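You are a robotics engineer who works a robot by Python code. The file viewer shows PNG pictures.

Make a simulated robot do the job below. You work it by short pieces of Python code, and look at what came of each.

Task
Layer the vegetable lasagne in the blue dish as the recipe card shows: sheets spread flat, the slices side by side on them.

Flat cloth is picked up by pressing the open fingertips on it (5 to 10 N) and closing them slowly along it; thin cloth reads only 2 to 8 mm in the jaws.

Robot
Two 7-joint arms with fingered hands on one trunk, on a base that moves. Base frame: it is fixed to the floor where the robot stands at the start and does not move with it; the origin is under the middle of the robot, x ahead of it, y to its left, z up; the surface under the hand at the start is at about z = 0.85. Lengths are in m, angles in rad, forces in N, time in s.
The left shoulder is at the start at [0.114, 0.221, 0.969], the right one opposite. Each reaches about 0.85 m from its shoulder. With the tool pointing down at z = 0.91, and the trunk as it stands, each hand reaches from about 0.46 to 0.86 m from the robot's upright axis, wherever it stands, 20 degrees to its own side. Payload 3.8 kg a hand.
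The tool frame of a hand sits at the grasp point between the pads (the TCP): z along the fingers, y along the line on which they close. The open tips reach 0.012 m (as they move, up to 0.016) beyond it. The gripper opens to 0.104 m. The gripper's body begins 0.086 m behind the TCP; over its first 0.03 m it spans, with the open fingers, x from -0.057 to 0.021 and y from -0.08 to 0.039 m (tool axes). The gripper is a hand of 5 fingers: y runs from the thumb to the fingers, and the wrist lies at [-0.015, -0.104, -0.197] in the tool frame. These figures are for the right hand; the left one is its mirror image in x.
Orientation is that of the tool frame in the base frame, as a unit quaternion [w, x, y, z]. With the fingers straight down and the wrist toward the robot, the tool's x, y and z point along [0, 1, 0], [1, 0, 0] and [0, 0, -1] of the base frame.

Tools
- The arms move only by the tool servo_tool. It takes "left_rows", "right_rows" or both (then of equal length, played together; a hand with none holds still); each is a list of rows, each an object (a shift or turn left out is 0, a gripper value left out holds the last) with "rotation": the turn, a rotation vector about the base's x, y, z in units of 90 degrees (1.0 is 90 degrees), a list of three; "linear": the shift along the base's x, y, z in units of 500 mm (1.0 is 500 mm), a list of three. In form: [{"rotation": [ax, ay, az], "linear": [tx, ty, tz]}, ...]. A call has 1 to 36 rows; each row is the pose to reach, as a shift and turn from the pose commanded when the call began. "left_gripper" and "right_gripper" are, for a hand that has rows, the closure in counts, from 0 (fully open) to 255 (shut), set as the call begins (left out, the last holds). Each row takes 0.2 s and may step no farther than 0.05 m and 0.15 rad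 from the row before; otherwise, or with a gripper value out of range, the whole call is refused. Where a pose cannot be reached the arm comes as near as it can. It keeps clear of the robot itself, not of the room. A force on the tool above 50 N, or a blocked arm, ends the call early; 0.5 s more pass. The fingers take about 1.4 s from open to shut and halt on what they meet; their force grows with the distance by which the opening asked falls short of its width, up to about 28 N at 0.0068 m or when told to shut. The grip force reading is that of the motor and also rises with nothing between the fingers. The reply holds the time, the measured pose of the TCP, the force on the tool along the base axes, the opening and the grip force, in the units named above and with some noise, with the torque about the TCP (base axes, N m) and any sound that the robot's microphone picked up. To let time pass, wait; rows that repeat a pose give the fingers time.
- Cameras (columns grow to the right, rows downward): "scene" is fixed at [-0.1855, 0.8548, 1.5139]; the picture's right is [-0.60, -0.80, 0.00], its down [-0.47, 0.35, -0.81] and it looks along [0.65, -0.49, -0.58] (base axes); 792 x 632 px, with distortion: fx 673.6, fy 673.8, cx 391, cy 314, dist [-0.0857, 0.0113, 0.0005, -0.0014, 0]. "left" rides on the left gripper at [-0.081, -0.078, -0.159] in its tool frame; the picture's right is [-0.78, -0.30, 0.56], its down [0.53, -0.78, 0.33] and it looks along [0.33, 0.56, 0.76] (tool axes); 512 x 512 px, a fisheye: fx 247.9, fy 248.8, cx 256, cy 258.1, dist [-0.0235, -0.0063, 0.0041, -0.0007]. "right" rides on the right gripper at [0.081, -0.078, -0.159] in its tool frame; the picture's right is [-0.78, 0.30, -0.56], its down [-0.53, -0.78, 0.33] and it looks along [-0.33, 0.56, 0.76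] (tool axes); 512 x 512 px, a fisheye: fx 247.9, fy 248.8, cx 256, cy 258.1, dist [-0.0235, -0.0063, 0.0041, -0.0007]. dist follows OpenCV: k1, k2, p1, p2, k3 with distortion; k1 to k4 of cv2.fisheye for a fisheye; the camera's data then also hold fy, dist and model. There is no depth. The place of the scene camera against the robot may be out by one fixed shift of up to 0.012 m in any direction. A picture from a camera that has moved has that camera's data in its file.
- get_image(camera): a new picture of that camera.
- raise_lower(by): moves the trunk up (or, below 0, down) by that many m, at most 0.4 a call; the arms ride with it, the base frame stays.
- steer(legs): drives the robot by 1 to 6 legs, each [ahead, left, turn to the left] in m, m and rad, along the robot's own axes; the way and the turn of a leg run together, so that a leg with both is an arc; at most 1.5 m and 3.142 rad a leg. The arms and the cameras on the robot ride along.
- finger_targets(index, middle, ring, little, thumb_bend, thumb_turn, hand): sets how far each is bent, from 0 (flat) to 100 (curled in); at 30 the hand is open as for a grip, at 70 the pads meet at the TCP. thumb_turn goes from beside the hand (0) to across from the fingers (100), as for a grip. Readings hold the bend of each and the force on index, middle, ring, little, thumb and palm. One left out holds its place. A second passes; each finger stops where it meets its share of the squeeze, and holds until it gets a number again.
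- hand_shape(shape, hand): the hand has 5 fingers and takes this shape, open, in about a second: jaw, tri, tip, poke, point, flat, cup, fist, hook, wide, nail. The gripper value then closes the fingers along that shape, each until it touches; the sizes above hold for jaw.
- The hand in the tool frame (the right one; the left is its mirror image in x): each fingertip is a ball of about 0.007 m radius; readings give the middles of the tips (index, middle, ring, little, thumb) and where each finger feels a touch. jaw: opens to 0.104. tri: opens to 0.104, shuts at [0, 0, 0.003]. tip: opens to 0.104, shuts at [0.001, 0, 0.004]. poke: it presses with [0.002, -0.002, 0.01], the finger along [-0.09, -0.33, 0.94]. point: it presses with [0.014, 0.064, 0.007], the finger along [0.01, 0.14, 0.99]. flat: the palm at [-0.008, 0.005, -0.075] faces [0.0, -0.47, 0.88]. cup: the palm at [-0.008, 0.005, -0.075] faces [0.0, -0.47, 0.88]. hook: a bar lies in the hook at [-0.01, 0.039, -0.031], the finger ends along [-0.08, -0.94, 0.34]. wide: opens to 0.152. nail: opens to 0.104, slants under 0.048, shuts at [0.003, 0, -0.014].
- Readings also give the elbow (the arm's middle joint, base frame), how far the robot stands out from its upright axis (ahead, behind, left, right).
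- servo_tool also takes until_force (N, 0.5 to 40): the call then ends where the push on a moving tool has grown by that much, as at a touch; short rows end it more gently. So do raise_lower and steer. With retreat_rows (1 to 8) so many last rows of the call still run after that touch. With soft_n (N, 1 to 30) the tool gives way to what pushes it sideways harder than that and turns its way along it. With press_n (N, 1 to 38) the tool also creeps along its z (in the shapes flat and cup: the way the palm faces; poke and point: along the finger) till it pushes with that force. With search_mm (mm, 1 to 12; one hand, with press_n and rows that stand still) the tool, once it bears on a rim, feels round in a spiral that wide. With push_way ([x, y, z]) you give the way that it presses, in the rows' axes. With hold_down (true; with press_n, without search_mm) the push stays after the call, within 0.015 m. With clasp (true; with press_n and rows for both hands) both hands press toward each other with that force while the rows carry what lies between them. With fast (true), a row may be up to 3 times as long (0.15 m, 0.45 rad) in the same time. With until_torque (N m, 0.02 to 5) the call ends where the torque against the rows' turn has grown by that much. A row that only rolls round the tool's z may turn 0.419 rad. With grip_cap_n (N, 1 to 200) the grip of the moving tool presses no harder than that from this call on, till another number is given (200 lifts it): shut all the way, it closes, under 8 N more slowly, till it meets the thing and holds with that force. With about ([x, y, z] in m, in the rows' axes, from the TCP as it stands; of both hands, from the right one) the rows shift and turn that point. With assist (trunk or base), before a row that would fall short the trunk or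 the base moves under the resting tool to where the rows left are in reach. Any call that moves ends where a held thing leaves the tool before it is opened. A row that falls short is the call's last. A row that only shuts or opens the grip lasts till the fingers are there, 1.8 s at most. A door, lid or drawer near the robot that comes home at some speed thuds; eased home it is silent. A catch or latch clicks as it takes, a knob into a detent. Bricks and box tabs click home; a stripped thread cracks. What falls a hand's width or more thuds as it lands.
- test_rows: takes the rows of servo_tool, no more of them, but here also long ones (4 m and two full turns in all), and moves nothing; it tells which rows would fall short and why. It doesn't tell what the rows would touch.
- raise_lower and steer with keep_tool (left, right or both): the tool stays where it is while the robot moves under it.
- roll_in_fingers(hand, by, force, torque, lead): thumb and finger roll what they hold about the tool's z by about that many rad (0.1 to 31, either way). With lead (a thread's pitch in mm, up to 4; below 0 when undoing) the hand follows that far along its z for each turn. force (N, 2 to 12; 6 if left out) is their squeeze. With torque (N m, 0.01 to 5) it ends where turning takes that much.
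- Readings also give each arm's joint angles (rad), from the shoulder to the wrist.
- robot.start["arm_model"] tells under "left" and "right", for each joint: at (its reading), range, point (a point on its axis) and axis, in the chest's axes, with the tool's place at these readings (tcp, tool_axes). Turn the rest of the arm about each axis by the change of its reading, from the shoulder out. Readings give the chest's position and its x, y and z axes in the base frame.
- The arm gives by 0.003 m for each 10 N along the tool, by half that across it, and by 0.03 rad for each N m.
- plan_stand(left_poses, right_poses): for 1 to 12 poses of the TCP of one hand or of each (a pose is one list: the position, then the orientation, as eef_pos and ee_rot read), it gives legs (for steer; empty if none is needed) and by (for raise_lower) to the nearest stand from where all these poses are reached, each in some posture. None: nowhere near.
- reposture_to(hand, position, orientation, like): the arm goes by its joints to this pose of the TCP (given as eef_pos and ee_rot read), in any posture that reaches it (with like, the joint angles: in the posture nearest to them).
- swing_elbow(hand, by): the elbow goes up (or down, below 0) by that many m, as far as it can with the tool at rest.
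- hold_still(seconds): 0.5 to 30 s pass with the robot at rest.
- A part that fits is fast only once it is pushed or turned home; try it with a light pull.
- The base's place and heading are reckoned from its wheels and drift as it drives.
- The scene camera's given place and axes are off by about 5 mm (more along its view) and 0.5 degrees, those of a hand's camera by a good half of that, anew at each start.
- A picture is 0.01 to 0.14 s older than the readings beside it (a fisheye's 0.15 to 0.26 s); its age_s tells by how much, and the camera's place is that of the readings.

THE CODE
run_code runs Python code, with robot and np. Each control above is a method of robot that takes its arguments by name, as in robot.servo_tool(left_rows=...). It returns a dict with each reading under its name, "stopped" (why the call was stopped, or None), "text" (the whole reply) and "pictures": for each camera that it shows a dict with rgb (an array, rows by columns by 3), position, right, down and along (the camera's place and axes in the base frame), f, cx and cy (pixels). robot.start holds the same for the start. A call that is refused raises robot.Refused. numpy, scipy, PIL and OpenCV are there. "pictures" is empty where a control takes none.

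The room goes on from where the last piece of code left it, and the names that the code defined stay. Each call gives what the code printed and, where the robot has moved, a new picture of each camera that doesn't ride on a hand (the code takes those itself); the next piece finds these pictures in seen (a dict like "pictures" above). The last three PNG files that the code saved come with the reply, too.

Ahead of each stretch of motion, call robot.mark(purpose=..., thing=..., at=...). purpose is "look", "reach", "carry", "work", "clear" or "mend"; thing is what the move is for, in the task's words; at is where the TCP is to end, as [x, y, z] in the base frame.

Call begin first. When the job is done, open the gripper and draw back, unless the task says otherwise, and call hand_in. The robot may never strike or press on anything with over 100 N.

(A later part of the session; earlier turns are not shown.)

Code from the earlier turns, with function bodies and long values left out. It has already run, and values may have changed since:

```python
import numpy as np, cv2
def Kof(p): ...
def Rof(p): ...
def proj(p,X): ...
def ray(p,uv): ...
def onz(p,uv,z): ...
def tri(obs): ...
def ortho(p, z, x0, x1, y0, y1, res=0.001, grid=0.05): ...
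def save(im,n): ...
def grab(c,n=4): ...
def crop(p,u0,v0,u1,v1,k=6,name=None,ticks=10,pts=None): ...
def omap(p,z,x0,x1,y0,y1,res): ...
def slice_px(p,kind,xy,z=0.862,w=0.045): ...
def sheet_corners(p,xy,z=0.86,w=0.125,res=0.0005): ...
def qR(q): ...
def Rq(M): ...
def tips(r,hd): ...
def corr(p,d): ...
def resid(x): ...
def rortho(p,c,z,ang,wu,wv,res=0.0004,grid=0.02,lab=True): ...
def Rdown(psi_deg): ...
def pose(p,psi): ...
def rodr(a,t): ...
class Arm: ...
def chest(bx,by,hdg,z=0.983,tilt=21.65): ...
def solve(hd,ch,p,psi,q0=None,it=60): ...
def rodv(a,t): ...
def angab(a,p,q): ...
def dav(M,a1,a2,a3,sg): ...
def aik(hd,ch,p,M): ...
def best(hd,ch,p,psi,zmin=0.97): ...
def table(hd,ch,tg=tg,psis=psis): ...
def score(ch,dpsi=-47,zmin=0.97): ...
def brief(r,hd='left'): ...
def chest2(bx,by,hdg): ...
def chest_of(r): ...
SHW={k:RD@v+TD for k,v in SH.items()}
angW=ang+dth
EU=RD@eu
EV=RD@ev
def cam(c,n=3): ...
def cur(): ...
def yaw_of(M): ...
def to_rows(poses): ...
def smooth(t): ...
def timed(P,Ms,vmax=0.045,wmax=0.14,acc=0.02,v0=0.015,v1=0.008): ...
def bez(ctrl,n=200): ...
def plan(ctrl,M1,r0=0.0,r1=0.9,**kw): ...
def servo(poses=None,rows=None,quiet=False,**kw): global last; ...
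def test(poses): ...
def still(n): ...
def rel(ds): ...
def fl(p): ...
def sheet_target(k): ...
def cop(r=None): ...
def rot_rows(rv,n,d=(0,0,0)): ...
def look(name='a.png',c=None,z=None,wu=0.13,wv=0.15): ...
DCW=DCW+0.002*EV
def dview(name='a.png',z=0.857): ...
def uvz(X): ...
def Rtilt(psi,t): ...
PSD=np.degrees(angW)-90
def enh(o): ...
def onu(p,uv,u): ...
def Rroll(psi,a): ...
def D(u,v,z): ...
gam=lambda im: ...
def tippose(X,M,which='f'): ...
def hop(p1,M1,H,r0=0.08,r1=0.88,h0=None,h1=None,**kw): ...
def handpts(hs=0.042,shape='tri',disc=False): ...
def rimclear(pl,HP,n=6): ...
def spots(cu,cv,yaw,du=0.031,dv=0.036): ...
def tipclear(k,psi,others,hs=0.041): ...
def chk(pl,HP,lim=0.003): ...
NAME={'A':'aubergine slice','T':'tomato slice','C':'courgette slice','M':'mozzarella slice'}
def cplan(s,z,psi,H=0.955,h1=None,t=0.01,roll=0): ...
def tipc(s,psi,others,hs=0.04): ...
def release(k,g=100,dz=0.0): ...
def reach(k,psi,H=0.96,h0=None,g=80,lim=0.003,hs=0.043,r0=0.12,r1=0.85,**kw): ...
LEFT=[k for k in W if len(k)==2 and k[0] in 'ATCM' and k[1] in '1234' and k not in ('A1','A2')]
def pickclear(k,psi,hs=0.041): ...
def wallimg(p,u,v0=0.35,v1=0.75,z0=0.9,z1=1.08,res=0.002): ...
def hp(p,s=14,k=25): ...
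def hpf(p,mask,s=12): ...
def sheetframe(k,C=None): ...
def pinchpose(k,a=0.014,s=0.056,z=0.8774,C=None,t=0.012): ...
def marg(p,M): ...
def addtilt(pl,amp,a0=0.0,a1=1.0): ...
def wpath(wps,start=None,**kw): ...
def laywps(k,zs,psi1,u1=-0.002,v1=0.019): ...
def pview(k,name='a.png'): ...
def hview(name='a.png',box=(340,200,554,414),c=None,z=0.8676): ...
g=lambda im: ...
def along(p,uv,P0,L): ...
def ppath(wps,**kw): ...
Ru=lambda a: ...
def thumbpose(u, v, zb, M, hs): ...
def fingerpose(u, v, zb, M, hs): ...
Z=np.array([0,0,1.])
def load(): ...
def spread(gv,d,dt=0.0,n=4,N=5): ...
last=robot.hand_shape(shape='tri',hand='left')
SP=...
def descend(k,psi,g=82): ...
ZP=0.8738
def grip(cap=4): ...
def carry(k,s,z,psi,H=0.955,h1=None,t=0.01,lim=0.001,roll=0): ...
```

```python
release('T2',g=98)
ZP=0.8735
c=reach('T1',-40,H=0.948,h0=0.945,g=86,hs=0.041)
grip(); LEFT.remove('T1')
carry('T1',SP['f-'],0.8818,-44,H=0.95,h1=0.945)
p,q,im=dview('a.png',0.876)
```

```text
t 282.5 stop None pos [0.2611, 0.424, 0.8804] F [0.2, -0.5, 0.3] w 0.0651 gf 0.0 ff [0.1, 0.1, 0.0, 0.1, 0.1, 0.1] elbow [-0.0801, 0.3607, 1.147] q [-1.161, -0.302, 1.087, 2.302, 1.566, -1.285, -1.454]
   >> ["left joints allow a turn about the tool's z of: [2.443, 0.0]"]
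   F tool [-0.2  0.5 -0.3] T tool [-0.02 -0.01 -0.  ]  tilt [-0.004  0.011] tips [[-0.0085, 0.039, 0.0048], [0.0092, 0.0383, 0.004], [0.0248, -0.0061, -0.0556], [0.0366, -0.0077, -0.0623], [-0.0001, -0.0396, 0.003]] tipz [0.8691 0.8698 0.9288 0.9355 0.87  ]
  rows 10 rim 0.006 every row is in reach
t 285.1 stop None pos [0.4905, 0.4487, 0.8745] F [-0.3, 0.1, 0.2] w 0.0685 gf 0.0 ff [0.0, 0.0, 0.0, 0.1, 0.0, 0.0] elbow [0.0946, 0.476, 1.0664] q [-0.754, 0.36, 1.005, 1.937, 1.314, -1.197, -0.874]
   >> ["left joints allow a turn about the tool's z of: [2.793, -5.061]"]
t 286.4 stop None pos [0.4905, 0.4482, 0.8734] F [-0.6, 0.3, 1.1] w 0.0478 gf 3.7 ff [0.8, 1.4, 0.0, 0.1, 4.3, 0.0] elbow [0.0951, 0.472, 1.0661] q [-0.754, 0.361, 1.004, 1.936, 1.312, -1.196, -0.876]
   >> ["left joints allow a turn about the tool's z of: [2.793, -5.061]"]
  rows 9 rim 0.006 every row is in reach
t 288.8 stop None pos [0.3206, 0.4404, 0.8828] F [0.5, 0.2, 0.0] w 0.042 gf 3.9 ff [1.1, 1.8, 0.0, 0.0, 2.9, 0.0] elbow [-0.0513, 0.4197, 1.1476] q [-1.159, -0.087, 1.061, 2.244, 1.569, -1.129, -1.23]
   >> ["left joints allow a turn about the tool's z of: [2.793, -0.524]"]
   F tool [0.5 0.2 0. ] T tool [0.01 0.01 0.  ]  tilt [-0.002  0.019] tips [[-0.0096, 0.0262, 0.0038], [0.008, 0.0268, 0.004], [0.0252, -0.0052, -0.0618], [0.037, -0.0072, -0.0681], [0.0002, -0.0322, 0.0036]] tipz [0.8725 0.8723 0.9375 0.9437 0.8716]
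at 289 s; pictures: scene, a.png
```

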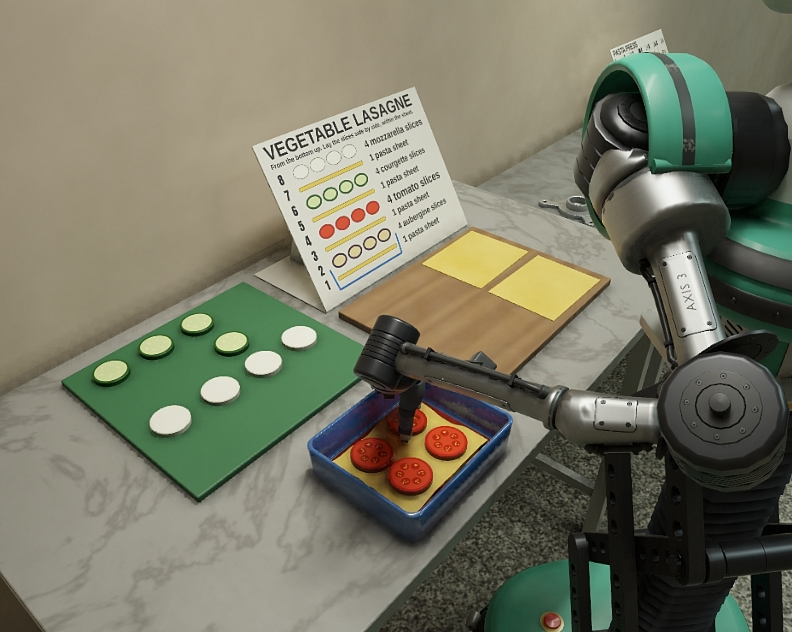

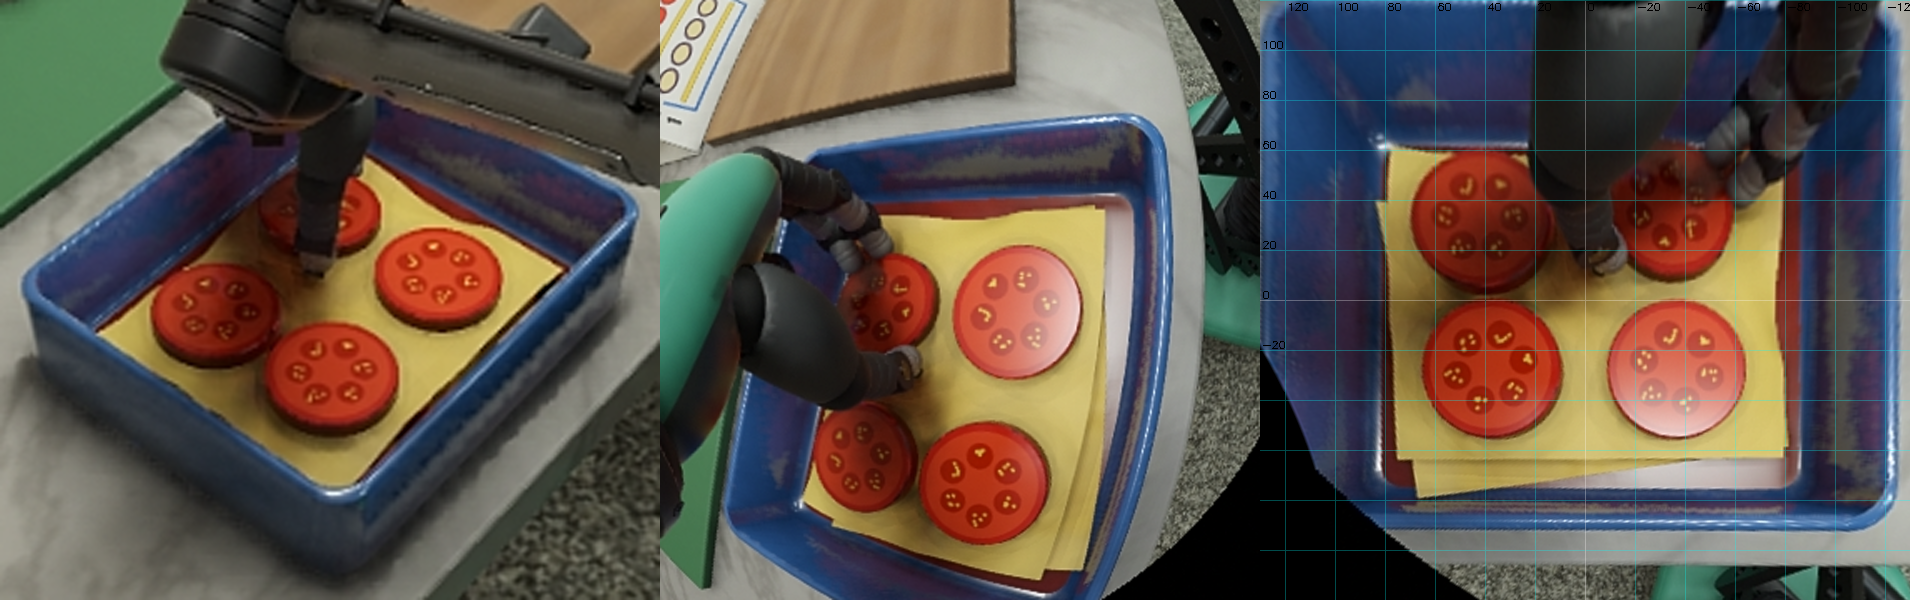

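```python
release('T1',g=98,dz=-0.001)
def pinchB(k,a=0.014,s=0.078,z=0.8785,t=0.008,du=0.005):
    hi,psi,L=sheetframe(k); M=Rdown(psi); c=hi+(L-a-s/2)*M[:,1]+du*M[:,0]; return np.r_[c[:2],z],Rtilt(psi,t),psi
def layB(k,zs,psi1,u1=0.008):
    dz=zs-0.876
    pre={'NR':[(0.072,-0.49,0.905,0.02,PSD),(0.078,-0.455,0.965,0.1,PSD),(0.08,-0.36,1.0,0.3,psi1),(0.06,-0.22,1.005,0.52,psi1)],
         'FR':[(0.215,-0.49,0.905,0.02,PSD),(0.2,-0.455,0.965,0.05,PSD),(0.15,-0.36,1.0,0.2,psi1),(0.07,-0.22,1.005,0.5,psi1)]}[k]
    return pre+[(u1+0.008,-0.10,1.008,0.45,psi1),(u1,0.0,1.0,0.15,psi1),(u1,0.065,0.988+dz,-0.05,psi1)]
c,M,psi=pinchB('NR'); print(uvz(c),psi)
pl=hop(np.r_[c[:2],0.897],M,0.945,h0=0.965,h1=0.93,v0=0.006,v1=0.005,acc=0.018,r0=0.06,r1=0.5,vmax=0.045)
pl=addtilt(pl,0.2,0.05,0.95)
chk(pl,handpts(0.04),0.0)
pl2=wpath(layB('NR',0.876,PSD),start=(c,M),vmax=0.045,wmax=0.13,acc=0.012,v0=0.006,v1=0.008)
robot.mark(purpose='reach',thing='pasta sheet',at=fl(c))
servo(pl)
last=robot.hand_shape(shape='jaw',hand='left')
print(len(pl2),robot.test_rows(left_rows=to_rows([(c,M)]+pl2))['text'])
p=look('a.png',SHW['NR'],0.8676,0.1,0.12)
q=cam('scene',4)
save(np.hstack([crop(q,300,350,520,550,3,ticks=0),rortho(q,DCW,0.876,angW,0.12,0.13)[:600]]),'b.png')
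```

```text
t 289.7 stop None pos [0.3222, 0.4393, 0.8811] F [-0.6, 0.8, 0.8] w 0.0588 gf 0.1 ff [0.0, 0.1, 0.0, 0.1, 0.0, 0.0] elbow [-0.0484, 0.414, 1.143] q [-1.157, -0.087, 1.059, 2.243, 1.567, -1.129, -1.232]
   >> ["left joints allow a turn about the tool's z of: [2.793, -0.524]"]
   F tool [ 0.2 -1.  -0.8] T tool [ 0.01  0.   -0.01] cop y -0.017 x 0.001 tilt [-0.002  0.019] tips [[-0.0091, 0.0355, 0.0043], [0.0092, 0.0359, 0.004], [0.0243, -0.0064, -0.0609], [0.0374, -0.0073, -0.0667], [0.0006, -0.0393, 0.003]] tipz [0.8705 0.8708 0.9348 0.9406 0.8704]
[[ 0.0688 -0.4954  0.8785]] -78.52837670221244
  rows 15 rim 0.004 every row is in reach
t 293.1 stop None pos [0.4521, -0.0015, 0.8957] F [-0.1, 0.1, -0.1] w 0.0658 gf 0.1 ff [0.0, 0.0, 0.0, 0.0, 0.0, 0.0] elbow [0.2557, 0.3524, 0.9962] q [0.021, 0.415, -0.206, 2.103, 0.679, -1.356, -0.384]
   >> ["left joints allow a turn about the tool's z of: [3.316, -1.222]"]
19 every row is in reach
left fingertips at the last pose, as now bent (base frame): [[0.278, 0.473, 0.983], [0.295, 0.477, 0.982], [0.311, 0.484, 0.985], [0.324, 0.493, 1.002], [0.257, 0.589, 0.99]]
at 295 s; pictures: scene, a.png, b.png
```

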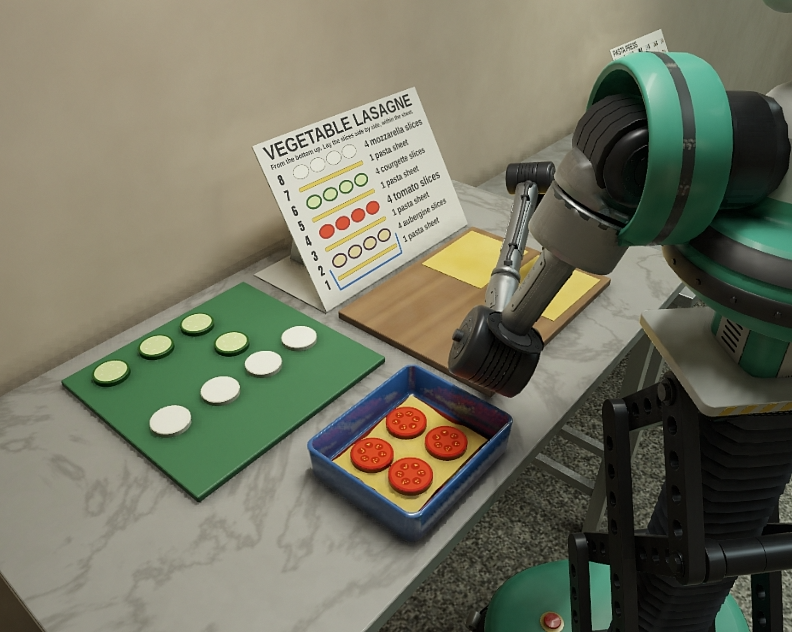

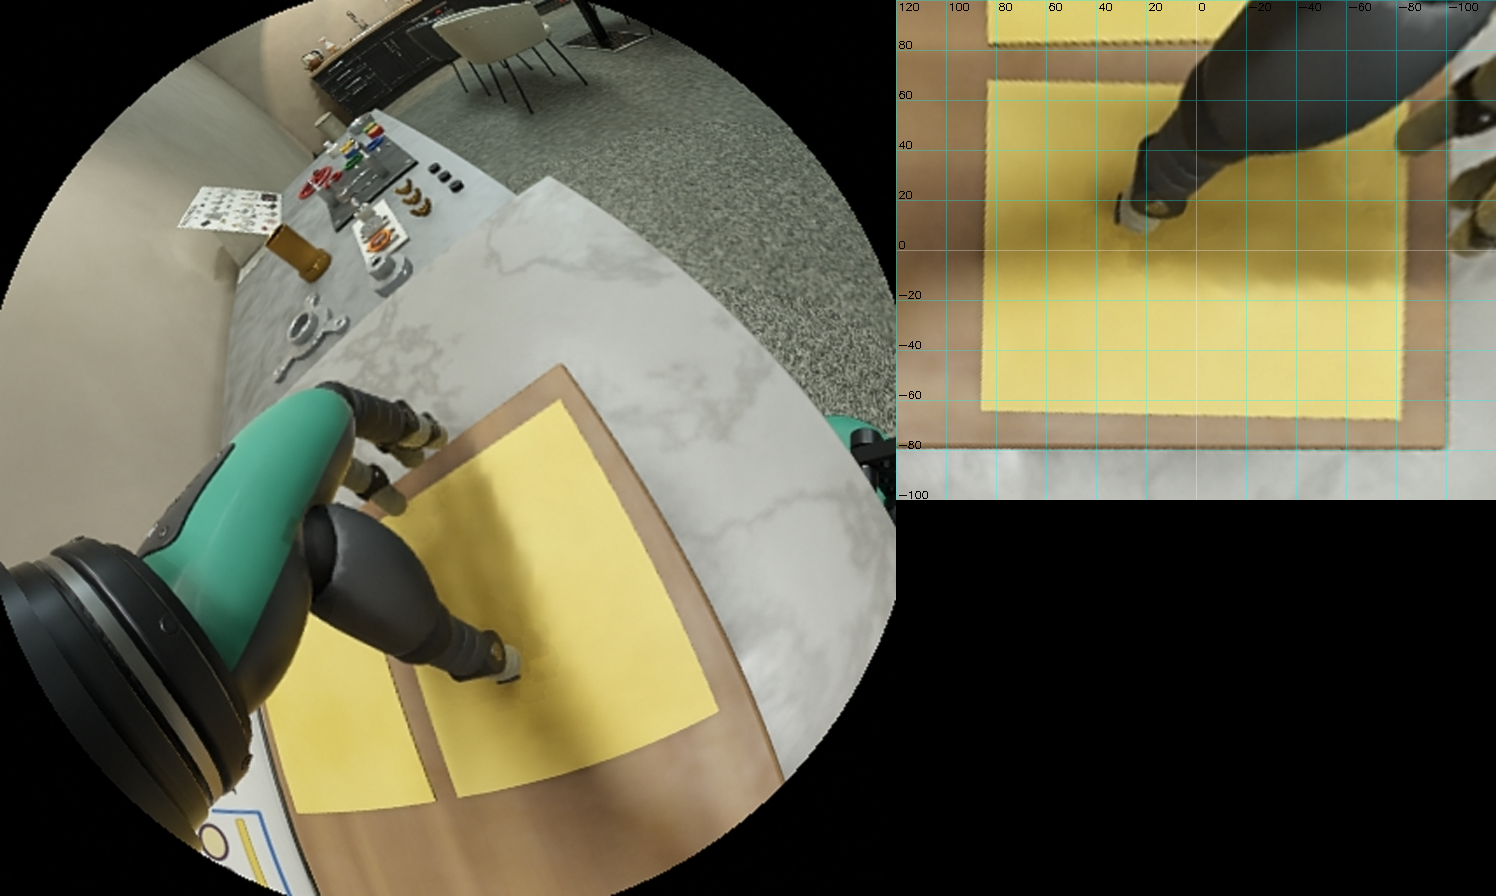

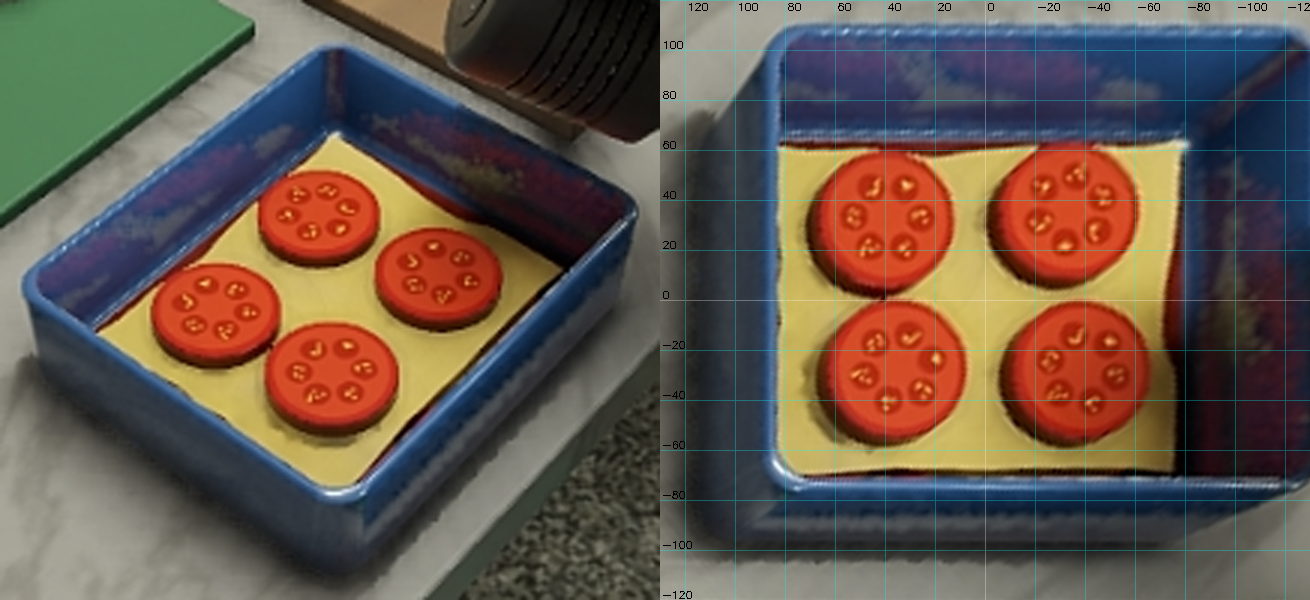

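```python
last=robot.swing_elbow(hand='left',by=0.05); brief(last)
servo(plan([c+[0,0,0.012],c+[0,0,0.0012]],M,vmax=0.007,v0=0.005,v1=0.003),left_gripper=100,grip_cap_n=18)
servo(rows=still(3),press_n=4.5,push_way=[0,0,-1],quiet=True); load()
p,q=pview('NR')
```

```text
t 298.4 stop None pos [0.4525, -0.0014, 0.8961] F [0.3, 0.0, -0.6] w 0.0976 gf 0.0 ff [0.0, 0.0, 0.1, 0.1, 0.0, 0.1] elbow [0.3193, 0.4036, 1.0412] q [0.141, 0.733, -0.428, 2.105, 0.812, -1.148, -0.15]
t 299.5 stop None pos [0.4536, -0.002, 0.8812] F [0.1, 0.2, 0.2] w 0.068 gf 0.0 ff [0.0, 0.0, 0.1, 0.0, 0.1, 0.1] elbow [0.3152, 0.4054, 1.0402] q [0.122, 0.726, -0.433, 2.066, 0.813, -1.103, -0.182]
   >> ["left joints allow a turn about the tool's z of: [3.316, -2.269]"]
   >> ["left joints allow a turn about the tool's z of: [3.316, -2.269]"]
   N 3.1 fingers 1.9 thumb 1.2  Fv -1.5 tilt 0.012 [[0.062, -0.5363, 0.8746], [0.0791, -0.5359, 0.8748], [0.0702, -0.4561, 0.8755]]
at 301 s; pictures: scene, a.png
```

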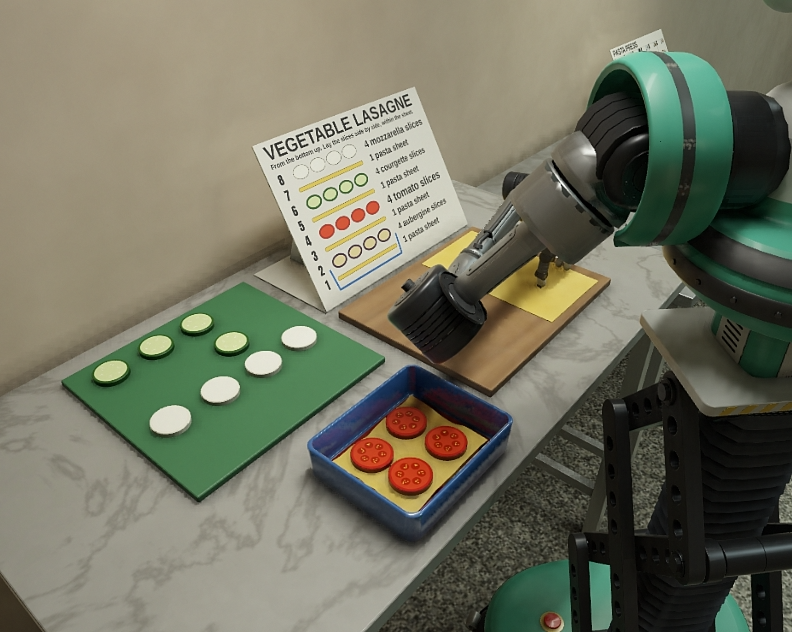

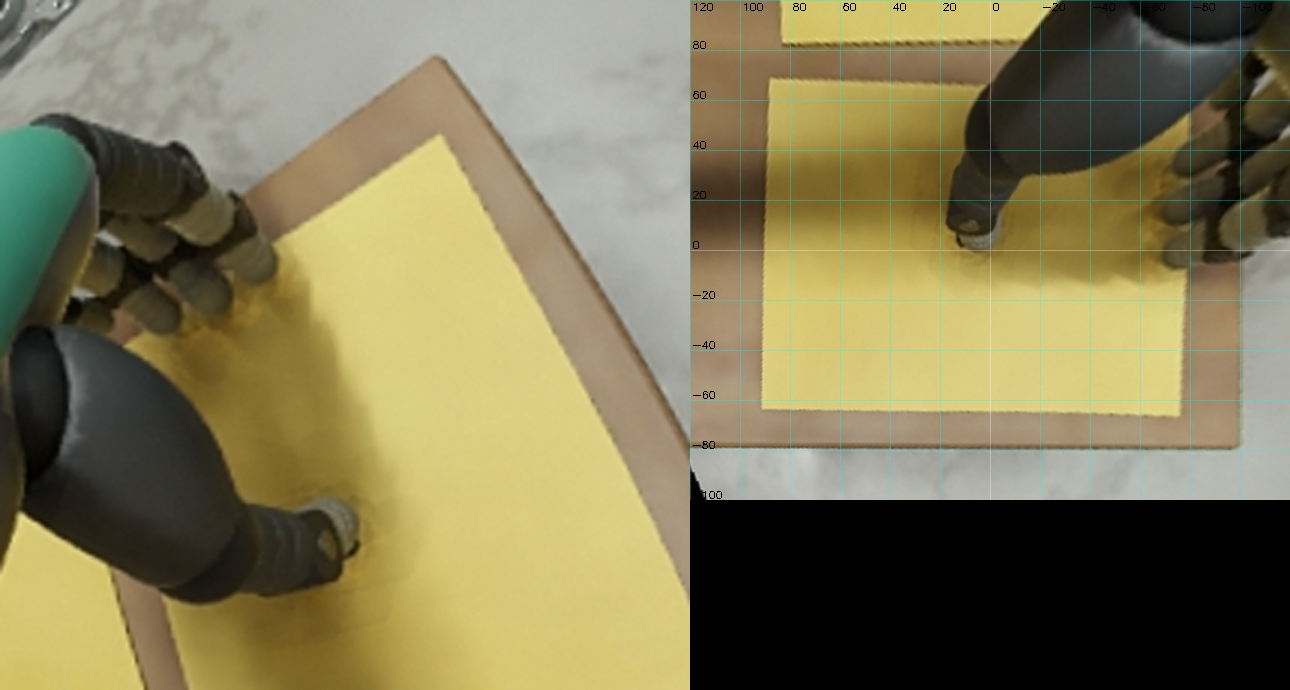

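```python
servo(rows=still(4),press_n=4,push_way=[0,0,-1],left_gripper=254,grip_cap_n=18); cop()
p,q=pview('NR')
```

```text
t 302.0 stop None pos [0.4535, -0.0024, 0.8793] F [0.5, -0.2, 5.2] w 0.041 gf 0.1 ff [0.0, 0.0, 0.1, 0.0, 0.0, 0.0] elbow [0.3129, 0.4051, 1.0392] q [0.12, 0.723, -0.435, 2.061, 0.812, -1.094, -0.185]
   >> ["left joints allow a turn about the tool's z of: [3.316, -2.269]"]
   F tool [ 0.5  0.4 -5.2] T tool [-0.04 -0.02 -0.01] cop y 0.007 x -0.003 tilt [0.001 0.014] tips [[-0.0055, 0.0263, 0.0052], [0.011, 0.0207, 0.0041], [0.0277, 0.0193, 0.0007], [0.0421, 0.0187, -0.0127], [0.0, -0.0343, 0.0037]] tipz [0.8675 0.8685 0.8719 0.8853 0.8681]
at 302 s; pictures: scene, a.png
```

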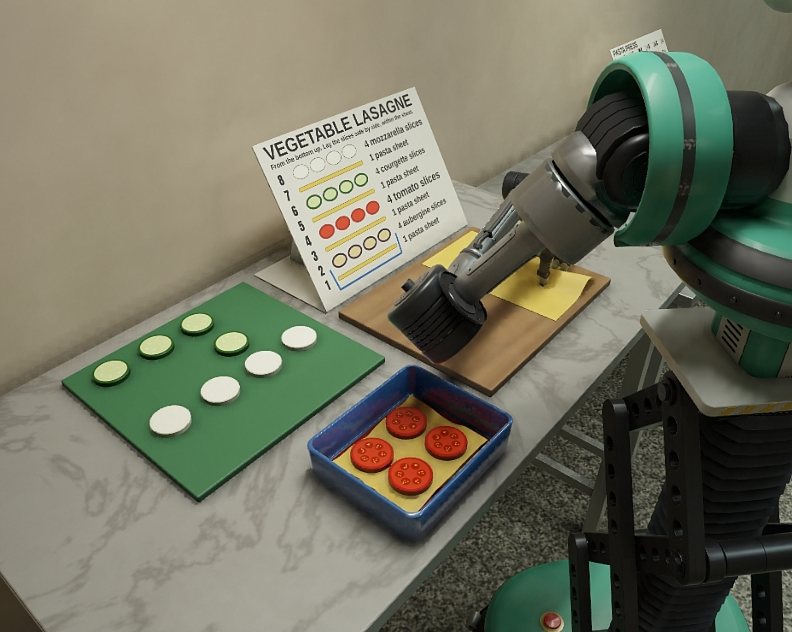

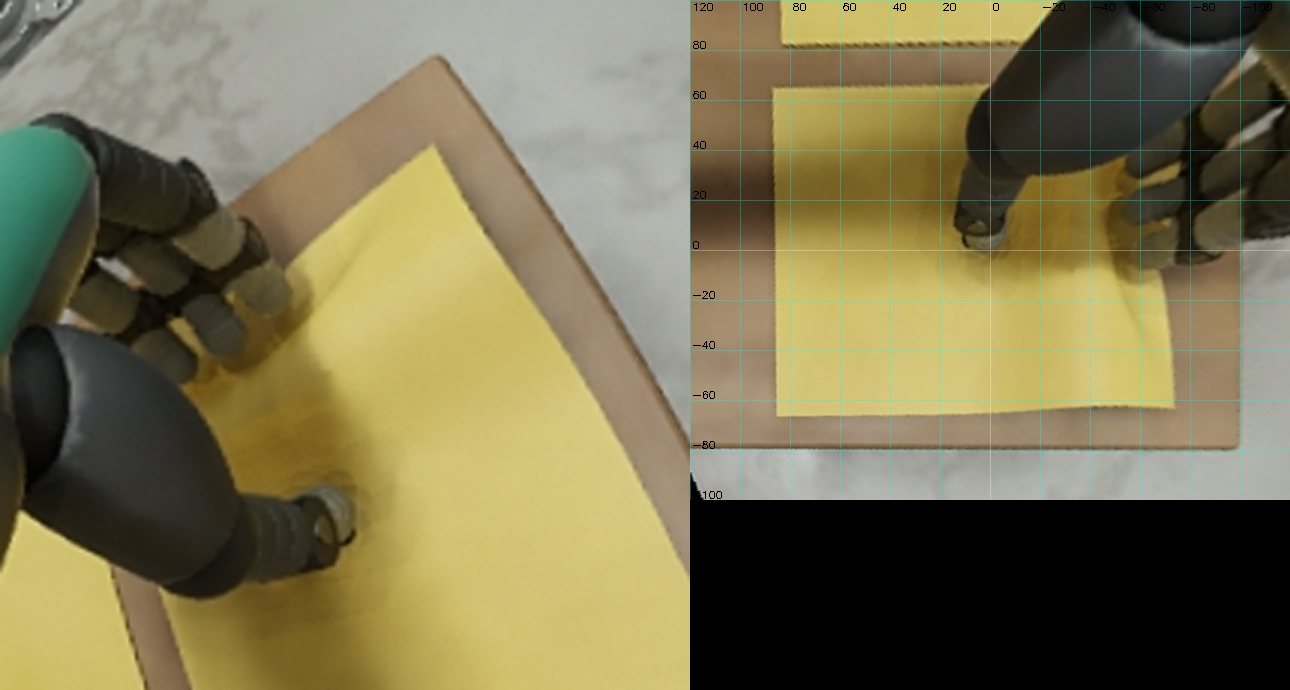

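```python
servo(rows=still(4),press_n=3,push_way=[0,0,-1],left_gripper=254,grip_cap_n=18); cop()
p,q=pview('NR')
```

```text
t 305.3 stop None pos [0.4535, -0.0011, 0.8811] F [0.4, 0.1, 2.6] w 0.0001 gf 18.1 ff [0.0, 0.1, 0.0, 0.1, 0.0, 0.0] elbow [0.3129, 0.4051, 1.0392] q [0.12, 0.724, -0.436, 2.065, 0.81, -1.1, -0.182]
   >> ["left joints allow a turn about the tool's z of: [3.316, -2.269]"]
   F tool [ 0.4  0.  -2.6] T tool [ 0.02 -0.01  0.02] cop y -0.008 x -0.002 tilt [-0.001  0.01 ] tips [[-0.005, 0.0024, 0.0039], [0.0134, 0.0002, 0.0047], [0.0279, 0.0001, 0.0006], [0.0423, 0.0013, -0.0115], [0.0018, -0.0102, 0.0044]] tipz [0.8702 0.8694 0.8735 0.8856 0.8696]
at 305 s; pictures: scene, a.png
```

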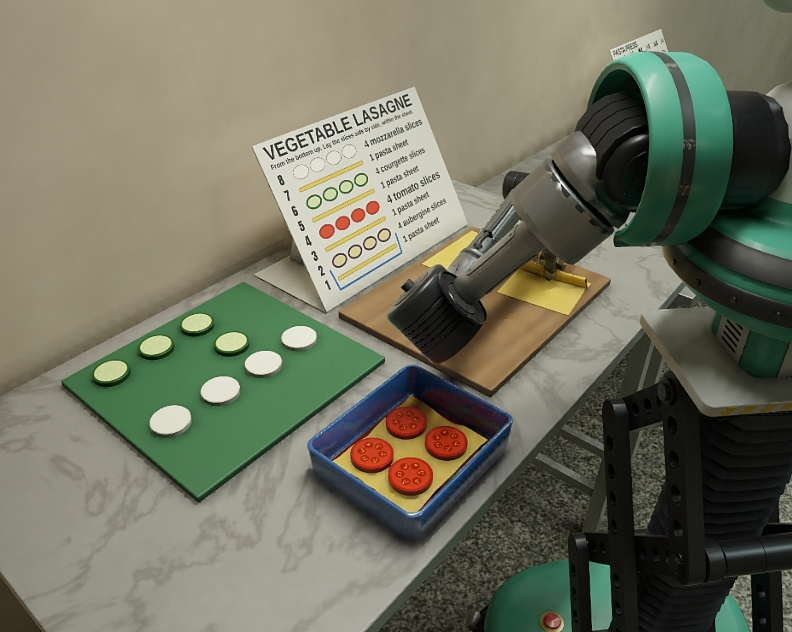

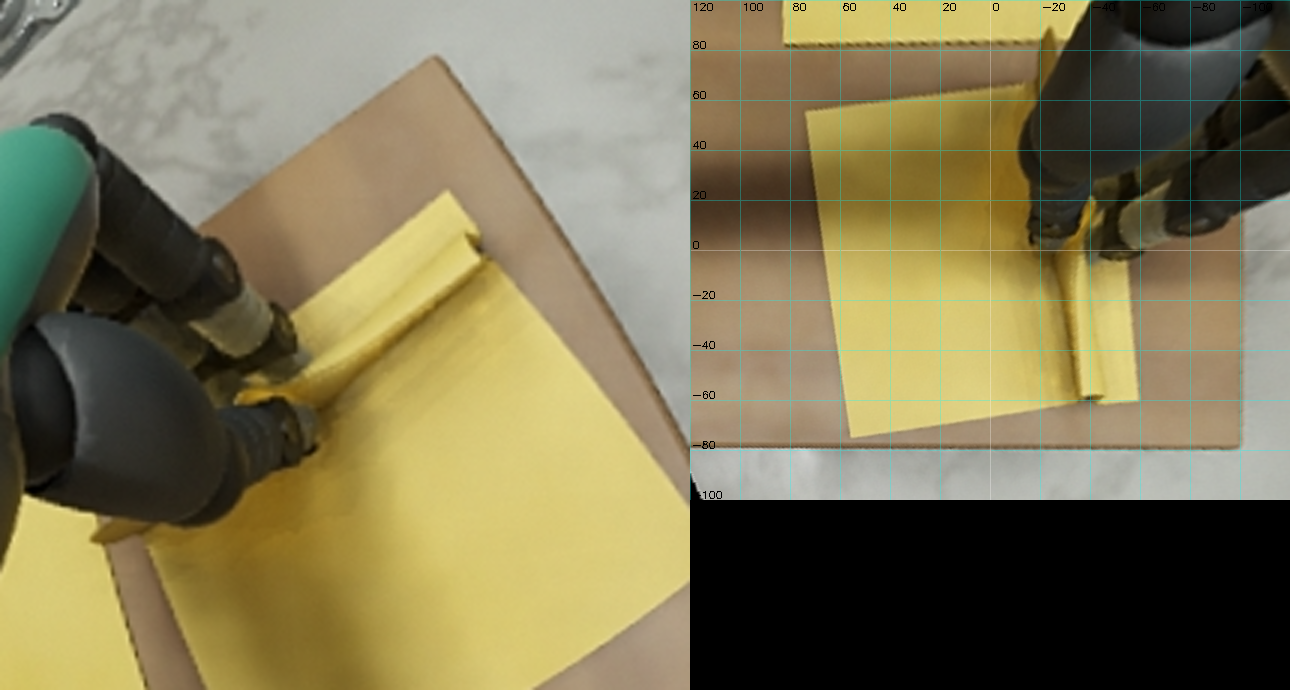

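```python
ps=PSD-8; u1=0.006
wp=[(0.072,-0.488,0.905,0.02,PSD-1),(0.078,-0.455,0.97,0.1,PSD-4),(0.08,-0.36,1.008,0.3,ps),(0.06,-0.22,1.016,0.55,ps),(u1+0.008,-0.10,1.018,0.48,ps),(u1,0.0,1.012,0.18,ps),(u1,0.068,0.997,-0.03,ps)]
pl=wpath(wp,vmax=0.045,wmax=0.13,acc=0.012,v0=0.006,v1=0.008)
t=robot.test_rows(left_rows=to_rows(pl))['text']; print(len(pl),t)
if 'every row is in reach' in t:
    robot.mark(purpose='carry',thing='pasta sheet',at=fl(D(u1,0.0,0.89)))
    servo(pl,grip_cap_n=9)
    p=cam('left',1); q=cam('scene',1)
    save(np.hstack([crop(p,160,190,420,450,3,ticks=20),crop(q,290,330,485,525,4,ticks=20)]),'a.png')
```

```text
19 every row is in reach
left fingertips at the last pose, as now bent (base frame): [[0.264, 0.532, 0.99], [0.281, 0.535, 0.99], [0.296, 0.536, 0.994], [0.311, 0.536, 1.006], [0.27, 0.544, 0.991]]
t 309.6 stop None pos [0.2681, 0.5336, 0.9944] F [-0.8, -0.6, -0.5] w 0.0001 gf 9.5 ff [0.1, 0.0, 0.0, 0.1, 0.1, 0.0] elbow [-0.0099, 0.4734, 1.1593] q [-1.159, 0.138, 1.496, 2.023, 1.838, -1.881, -1.77]
   >> ["left joints allow a turn about the tool's z of: [0.175, -1.222]"]
at 310 s; pictures: scene, a.png
```

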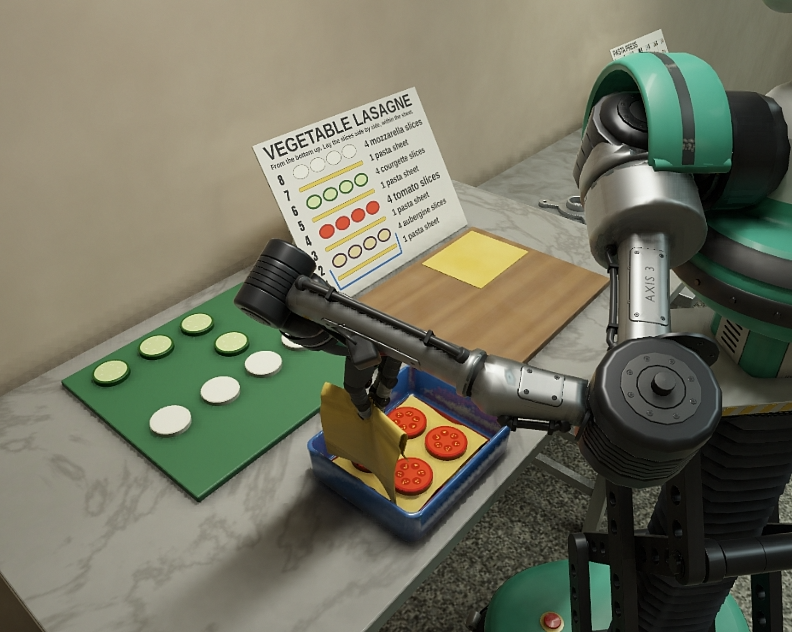

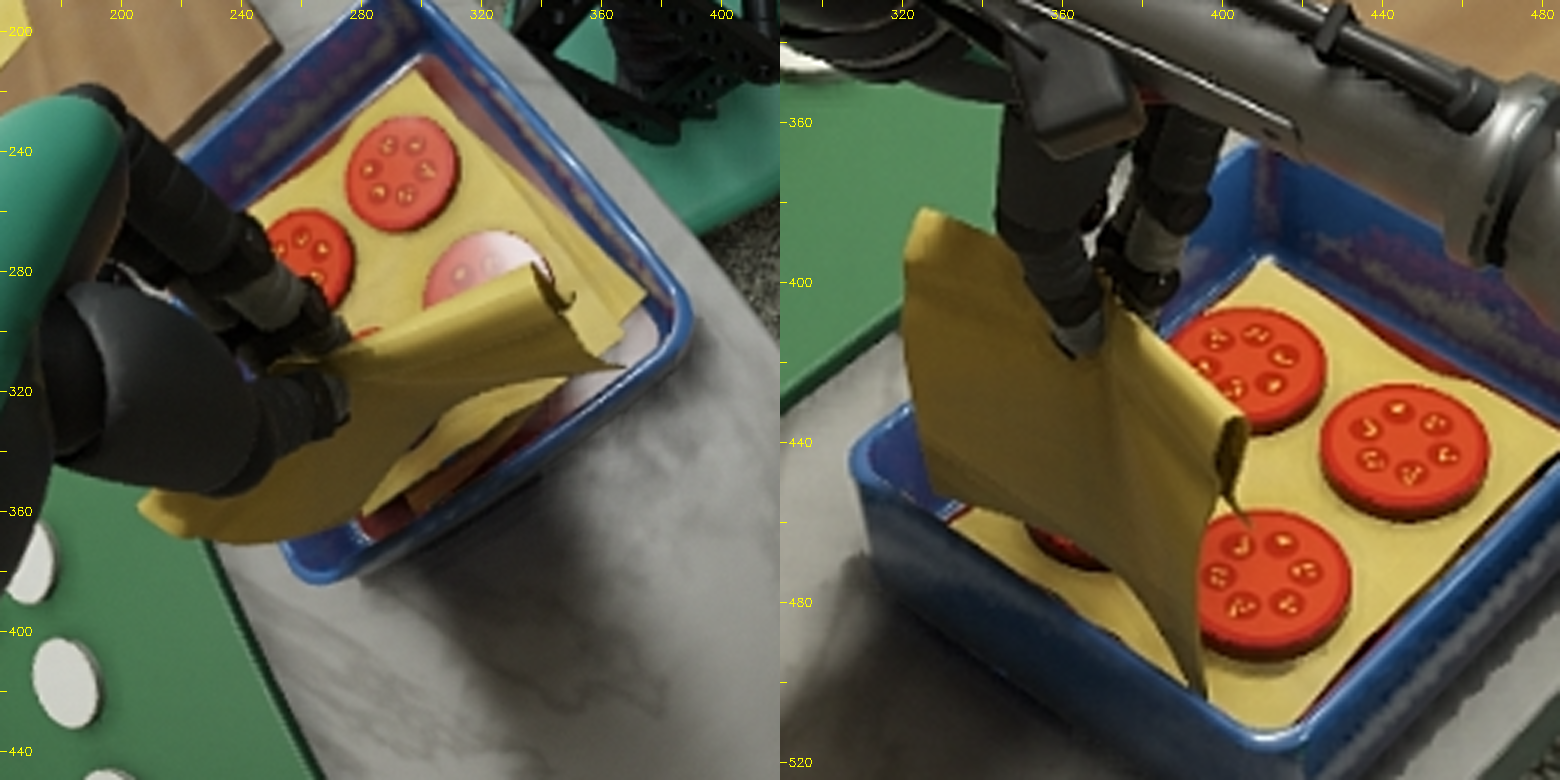

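```python
print(uvz(cur()[0]))
for n,h,s in [('near bottom',(368,312),(396,504.5)),('near top',(338,277.5),(403,434)),('short corner',(351,287),(407,460.5)),('far top',(205.5,359),(325.5,382)),('far bottom',(262,367),(327.5,453))]:
    X,r=tri([(q,s),(p,h)]); print(n,uvz(X),r)
print(along(q,(327.5,453),cur()[0],0.122))
```

```text
[[0.0056 0.067  0.9944]]
near bottom [[-0.0556  0.1005  0.9007]] [0.0026 0.0026]
near top [[-0.0562  0.0895  1.0057]] [0.0022 0.0022]
short corner [[-0.0585  0.0864  0.9637]] [0.0031 0.0031]
far top [[0.0631 0.0822 1.008 ]] [0.0009 0.0009]
far bottom [[0.0856 0.0766 0.8751]] [0.0086 0.0086]
[0.0655 0.0854 0.8897]
at 310 s; pictures: none, as the robot has not moved
```

```python
ps=PSD-5; u1=0.005
wp=[(u1,0.064,0.979,-0.05,ps),(u1,0.046,0.961,0.0,ps),(u1,0.02,0.939,0.12,ps),(u1,-0.004,0.921,0.32,ps),(u1,-0.012,0.914,0.45,ps)]
pl=wpath(wp,vmax=0.022,wmax=0.13,acc=0.01,v0=0.008,v1=0.008)
servo(pl)
p=cam('left',1); q=cam('scene',1)
save(np.hstack([crop(p,160,190,420,450,3,ticks=20),crop(q,320,355,515,550,4,ticks=20)]),'a.png')
```

```text
t 313.9 stop None pos [0.2854, 0.4569, 0.9144] F [0.4, 0.0, 0.4] w 0.0001 gf 8.9 ff [0.0, 0.0, 0.0, 0.0, 0.0, 0.0] elbow [0.0136, 0.4442, 1.0963] q [-0.93, 0.106, 1.237, 1.784, 1.958, -1.897, -1.857]
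   >> ["left joints allow a turn about the tool's z of: [1.396, -1.222]"]
at 314 s; pictures: scene, a.png
```

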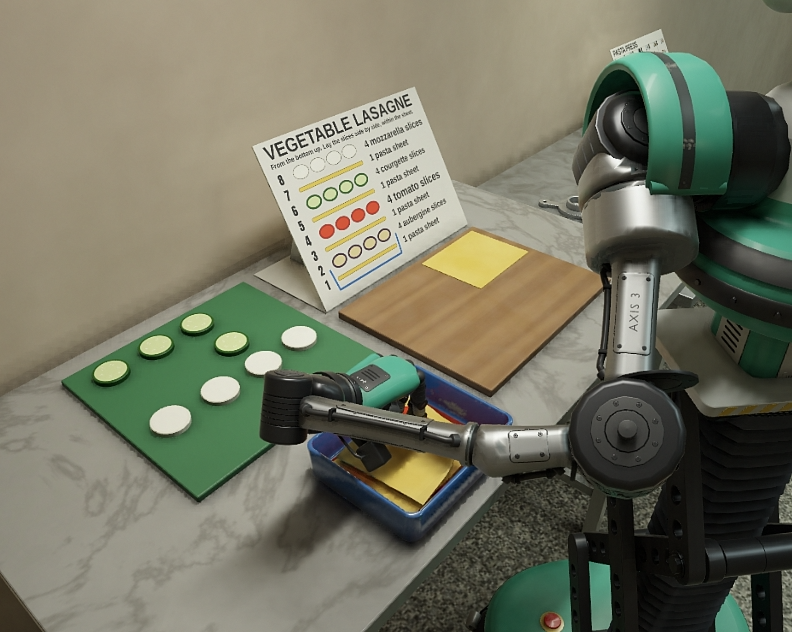

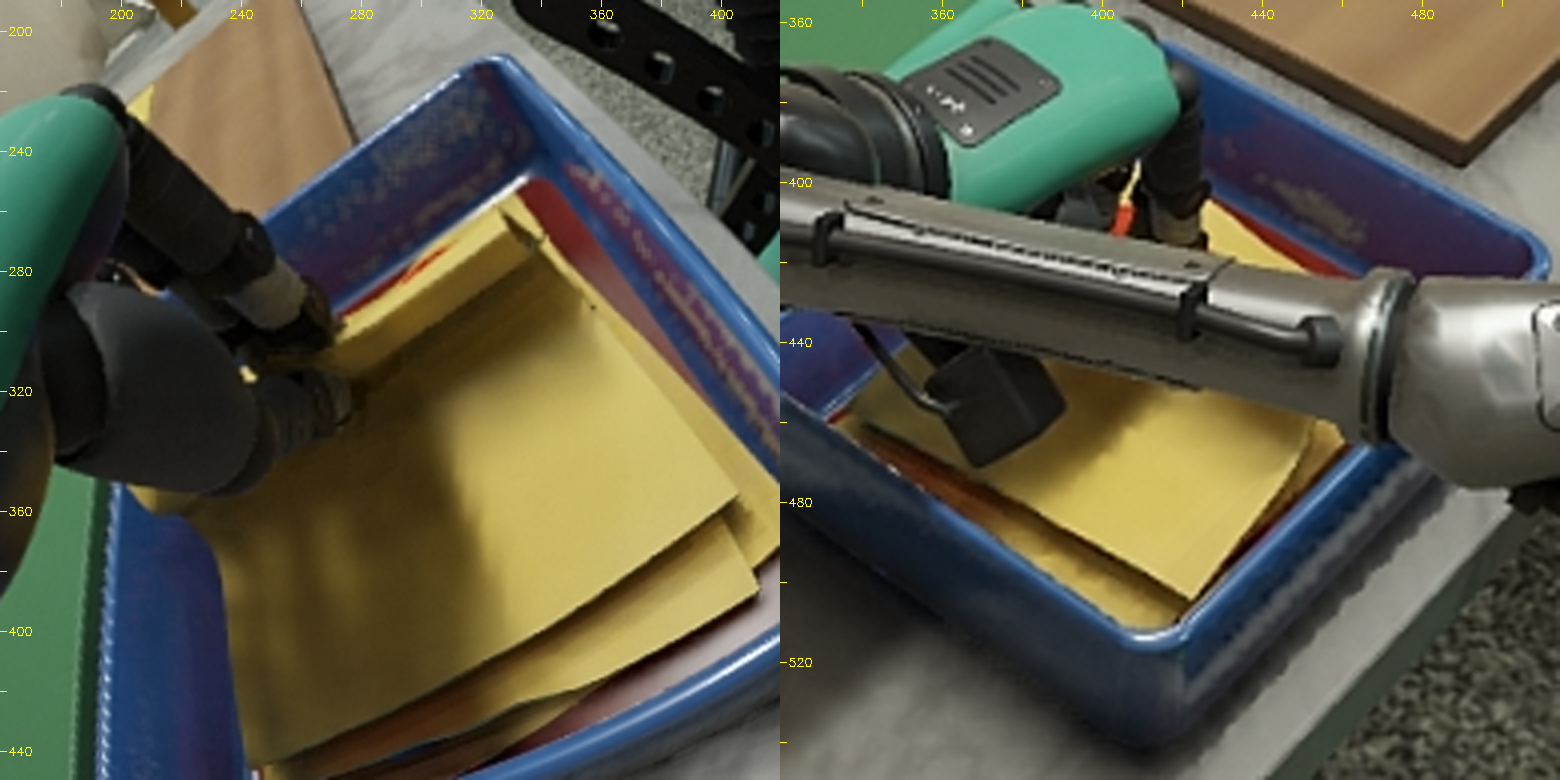

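```python
wp=[(u1,-0.011,0.903,0.45,ps),(u1+0.001,-0.008,0.895,0.32,ps),(u1+0.002,-0.007,0.8915,0.02,ps+2)]
servo(wpath(wp,vmax=0.012,wmax=0.14,acc=0.008,v0=0.008,v1=0.006))
p=cam('left',1); q=cam('scene',1)
save(np.hstack([crop(p,160,190,420,450,3,ticks=20),crop(q,320,355,515,550,4,ticks=20)]),'a.png')
```

```text
t 315.5 stop None pos [0.2858, 0.461, 0.891] F [-0.6, -0.5, 0.5] w 0.0001 gf 9.5 ff [0.0, 0.0, 0.1, 0.1, 0.0, 0.0] elbow [-0.0175, 0.4388, 1.118] q [-1.049, 0.03, 1.178, 2.091, 1.628, -1.637, -1.742]
   >> ["left joints allow a turn about the tool's z of: [1.745, -0.698]"]
at 316 s; pictures: scene, a.png
```

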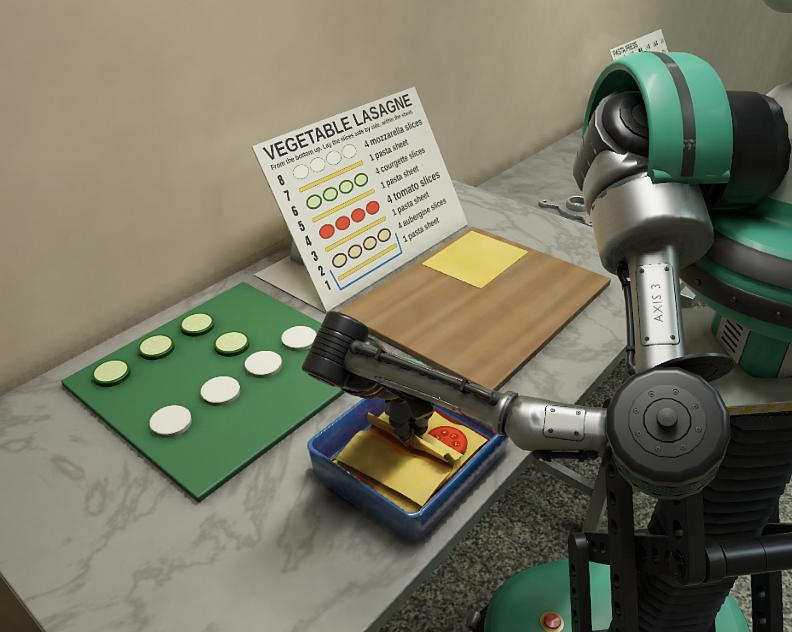

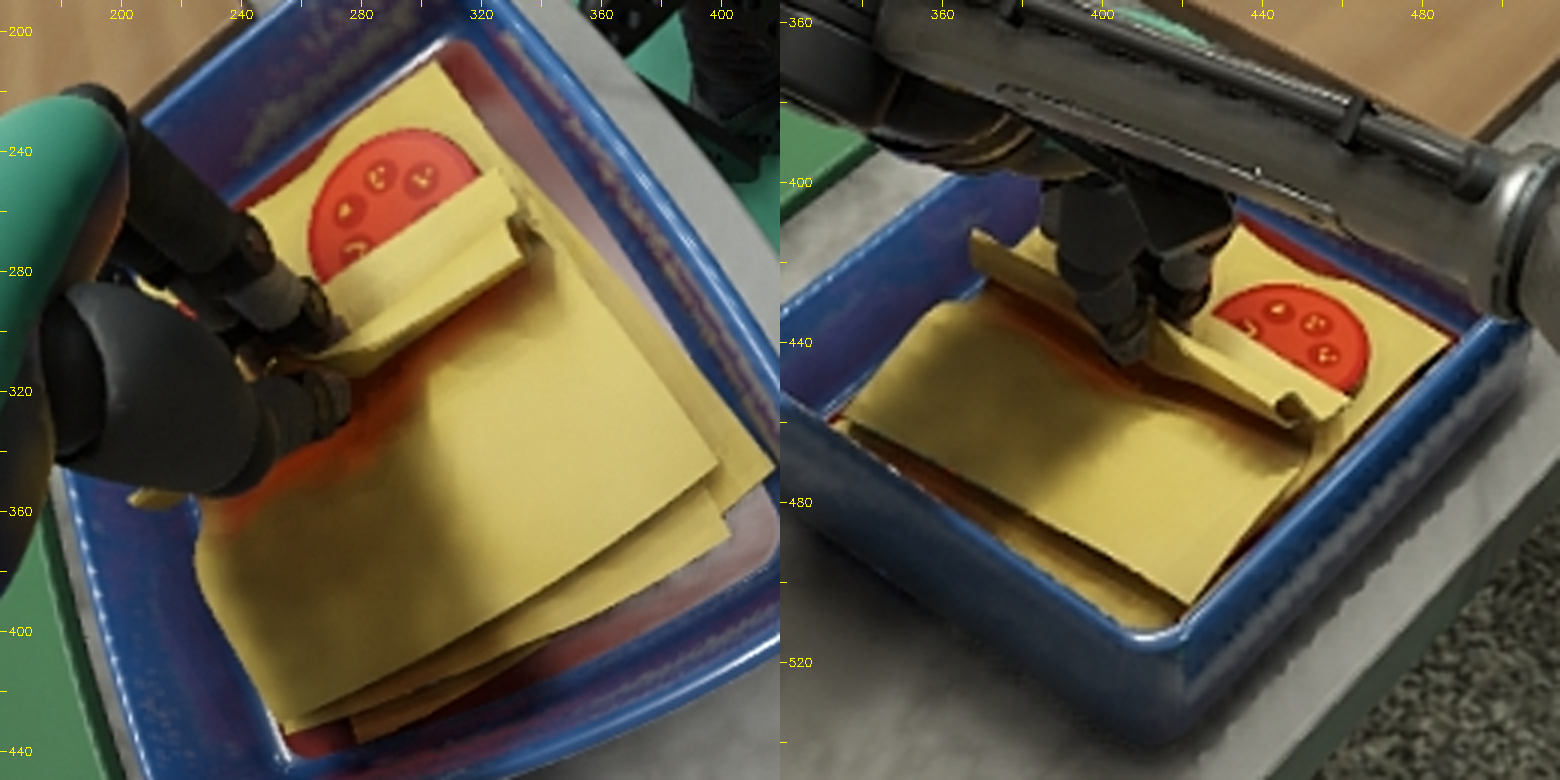

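```python
robot.mark(purpose='work',thing='pasta sheet',at=fl(D(0.009,-0.005,0.889)))
x=cur()[1][:,0]
servo(rows=[{'linear':fl((0.002*EU-0.004*EV-0.002*Z)/0.5),'rotation':fl(0.04*x/(np.pi/2))}]*3,press_n=2,push_way=[0,0,-1],quiet=True); load()
servo(rows=still(4),press_n=2,push_way=[0,0,-1],left_gripper=140,grip_cap_n=20,quiet=True); load()
p=cam('left',1); q=cam('scene',1)
save(np.hstack([crop(p,160,190,420,450,3,ticks=20),crop(q,320,355,515,550,4,ticks=20),np.pad(rortho(p,DCW,0.878,angW,0.1,0.11),((0,280),(0,0),(0,0)))[:780]]),'a.png')
```

```text
>> ["left joints allow a turn about the tool's z of: [1.745, -0.698]"]
   N 3.6 fingers 6.4 thumb -2.8  Fv 1.3 tilt -0.018 [[0.002, -0.0124, 0.886], [0.0197, -0.0136, 0.8851], [0.0103, -0.0002, 0.8859]]
   >> ["left joints allow a turn about the tool's z of: [1.745, -0.698]"]
   N 2.2 fingers 2.8 thumb -0.7  Fv -0.1 tilt -0.014 [[0.0022, -0.0418, 0.8859], [0.0198, -0.0419, 0.8858], [0.0121, 0.0184, 0.8878]]
at 319 s; pictures: scene
```

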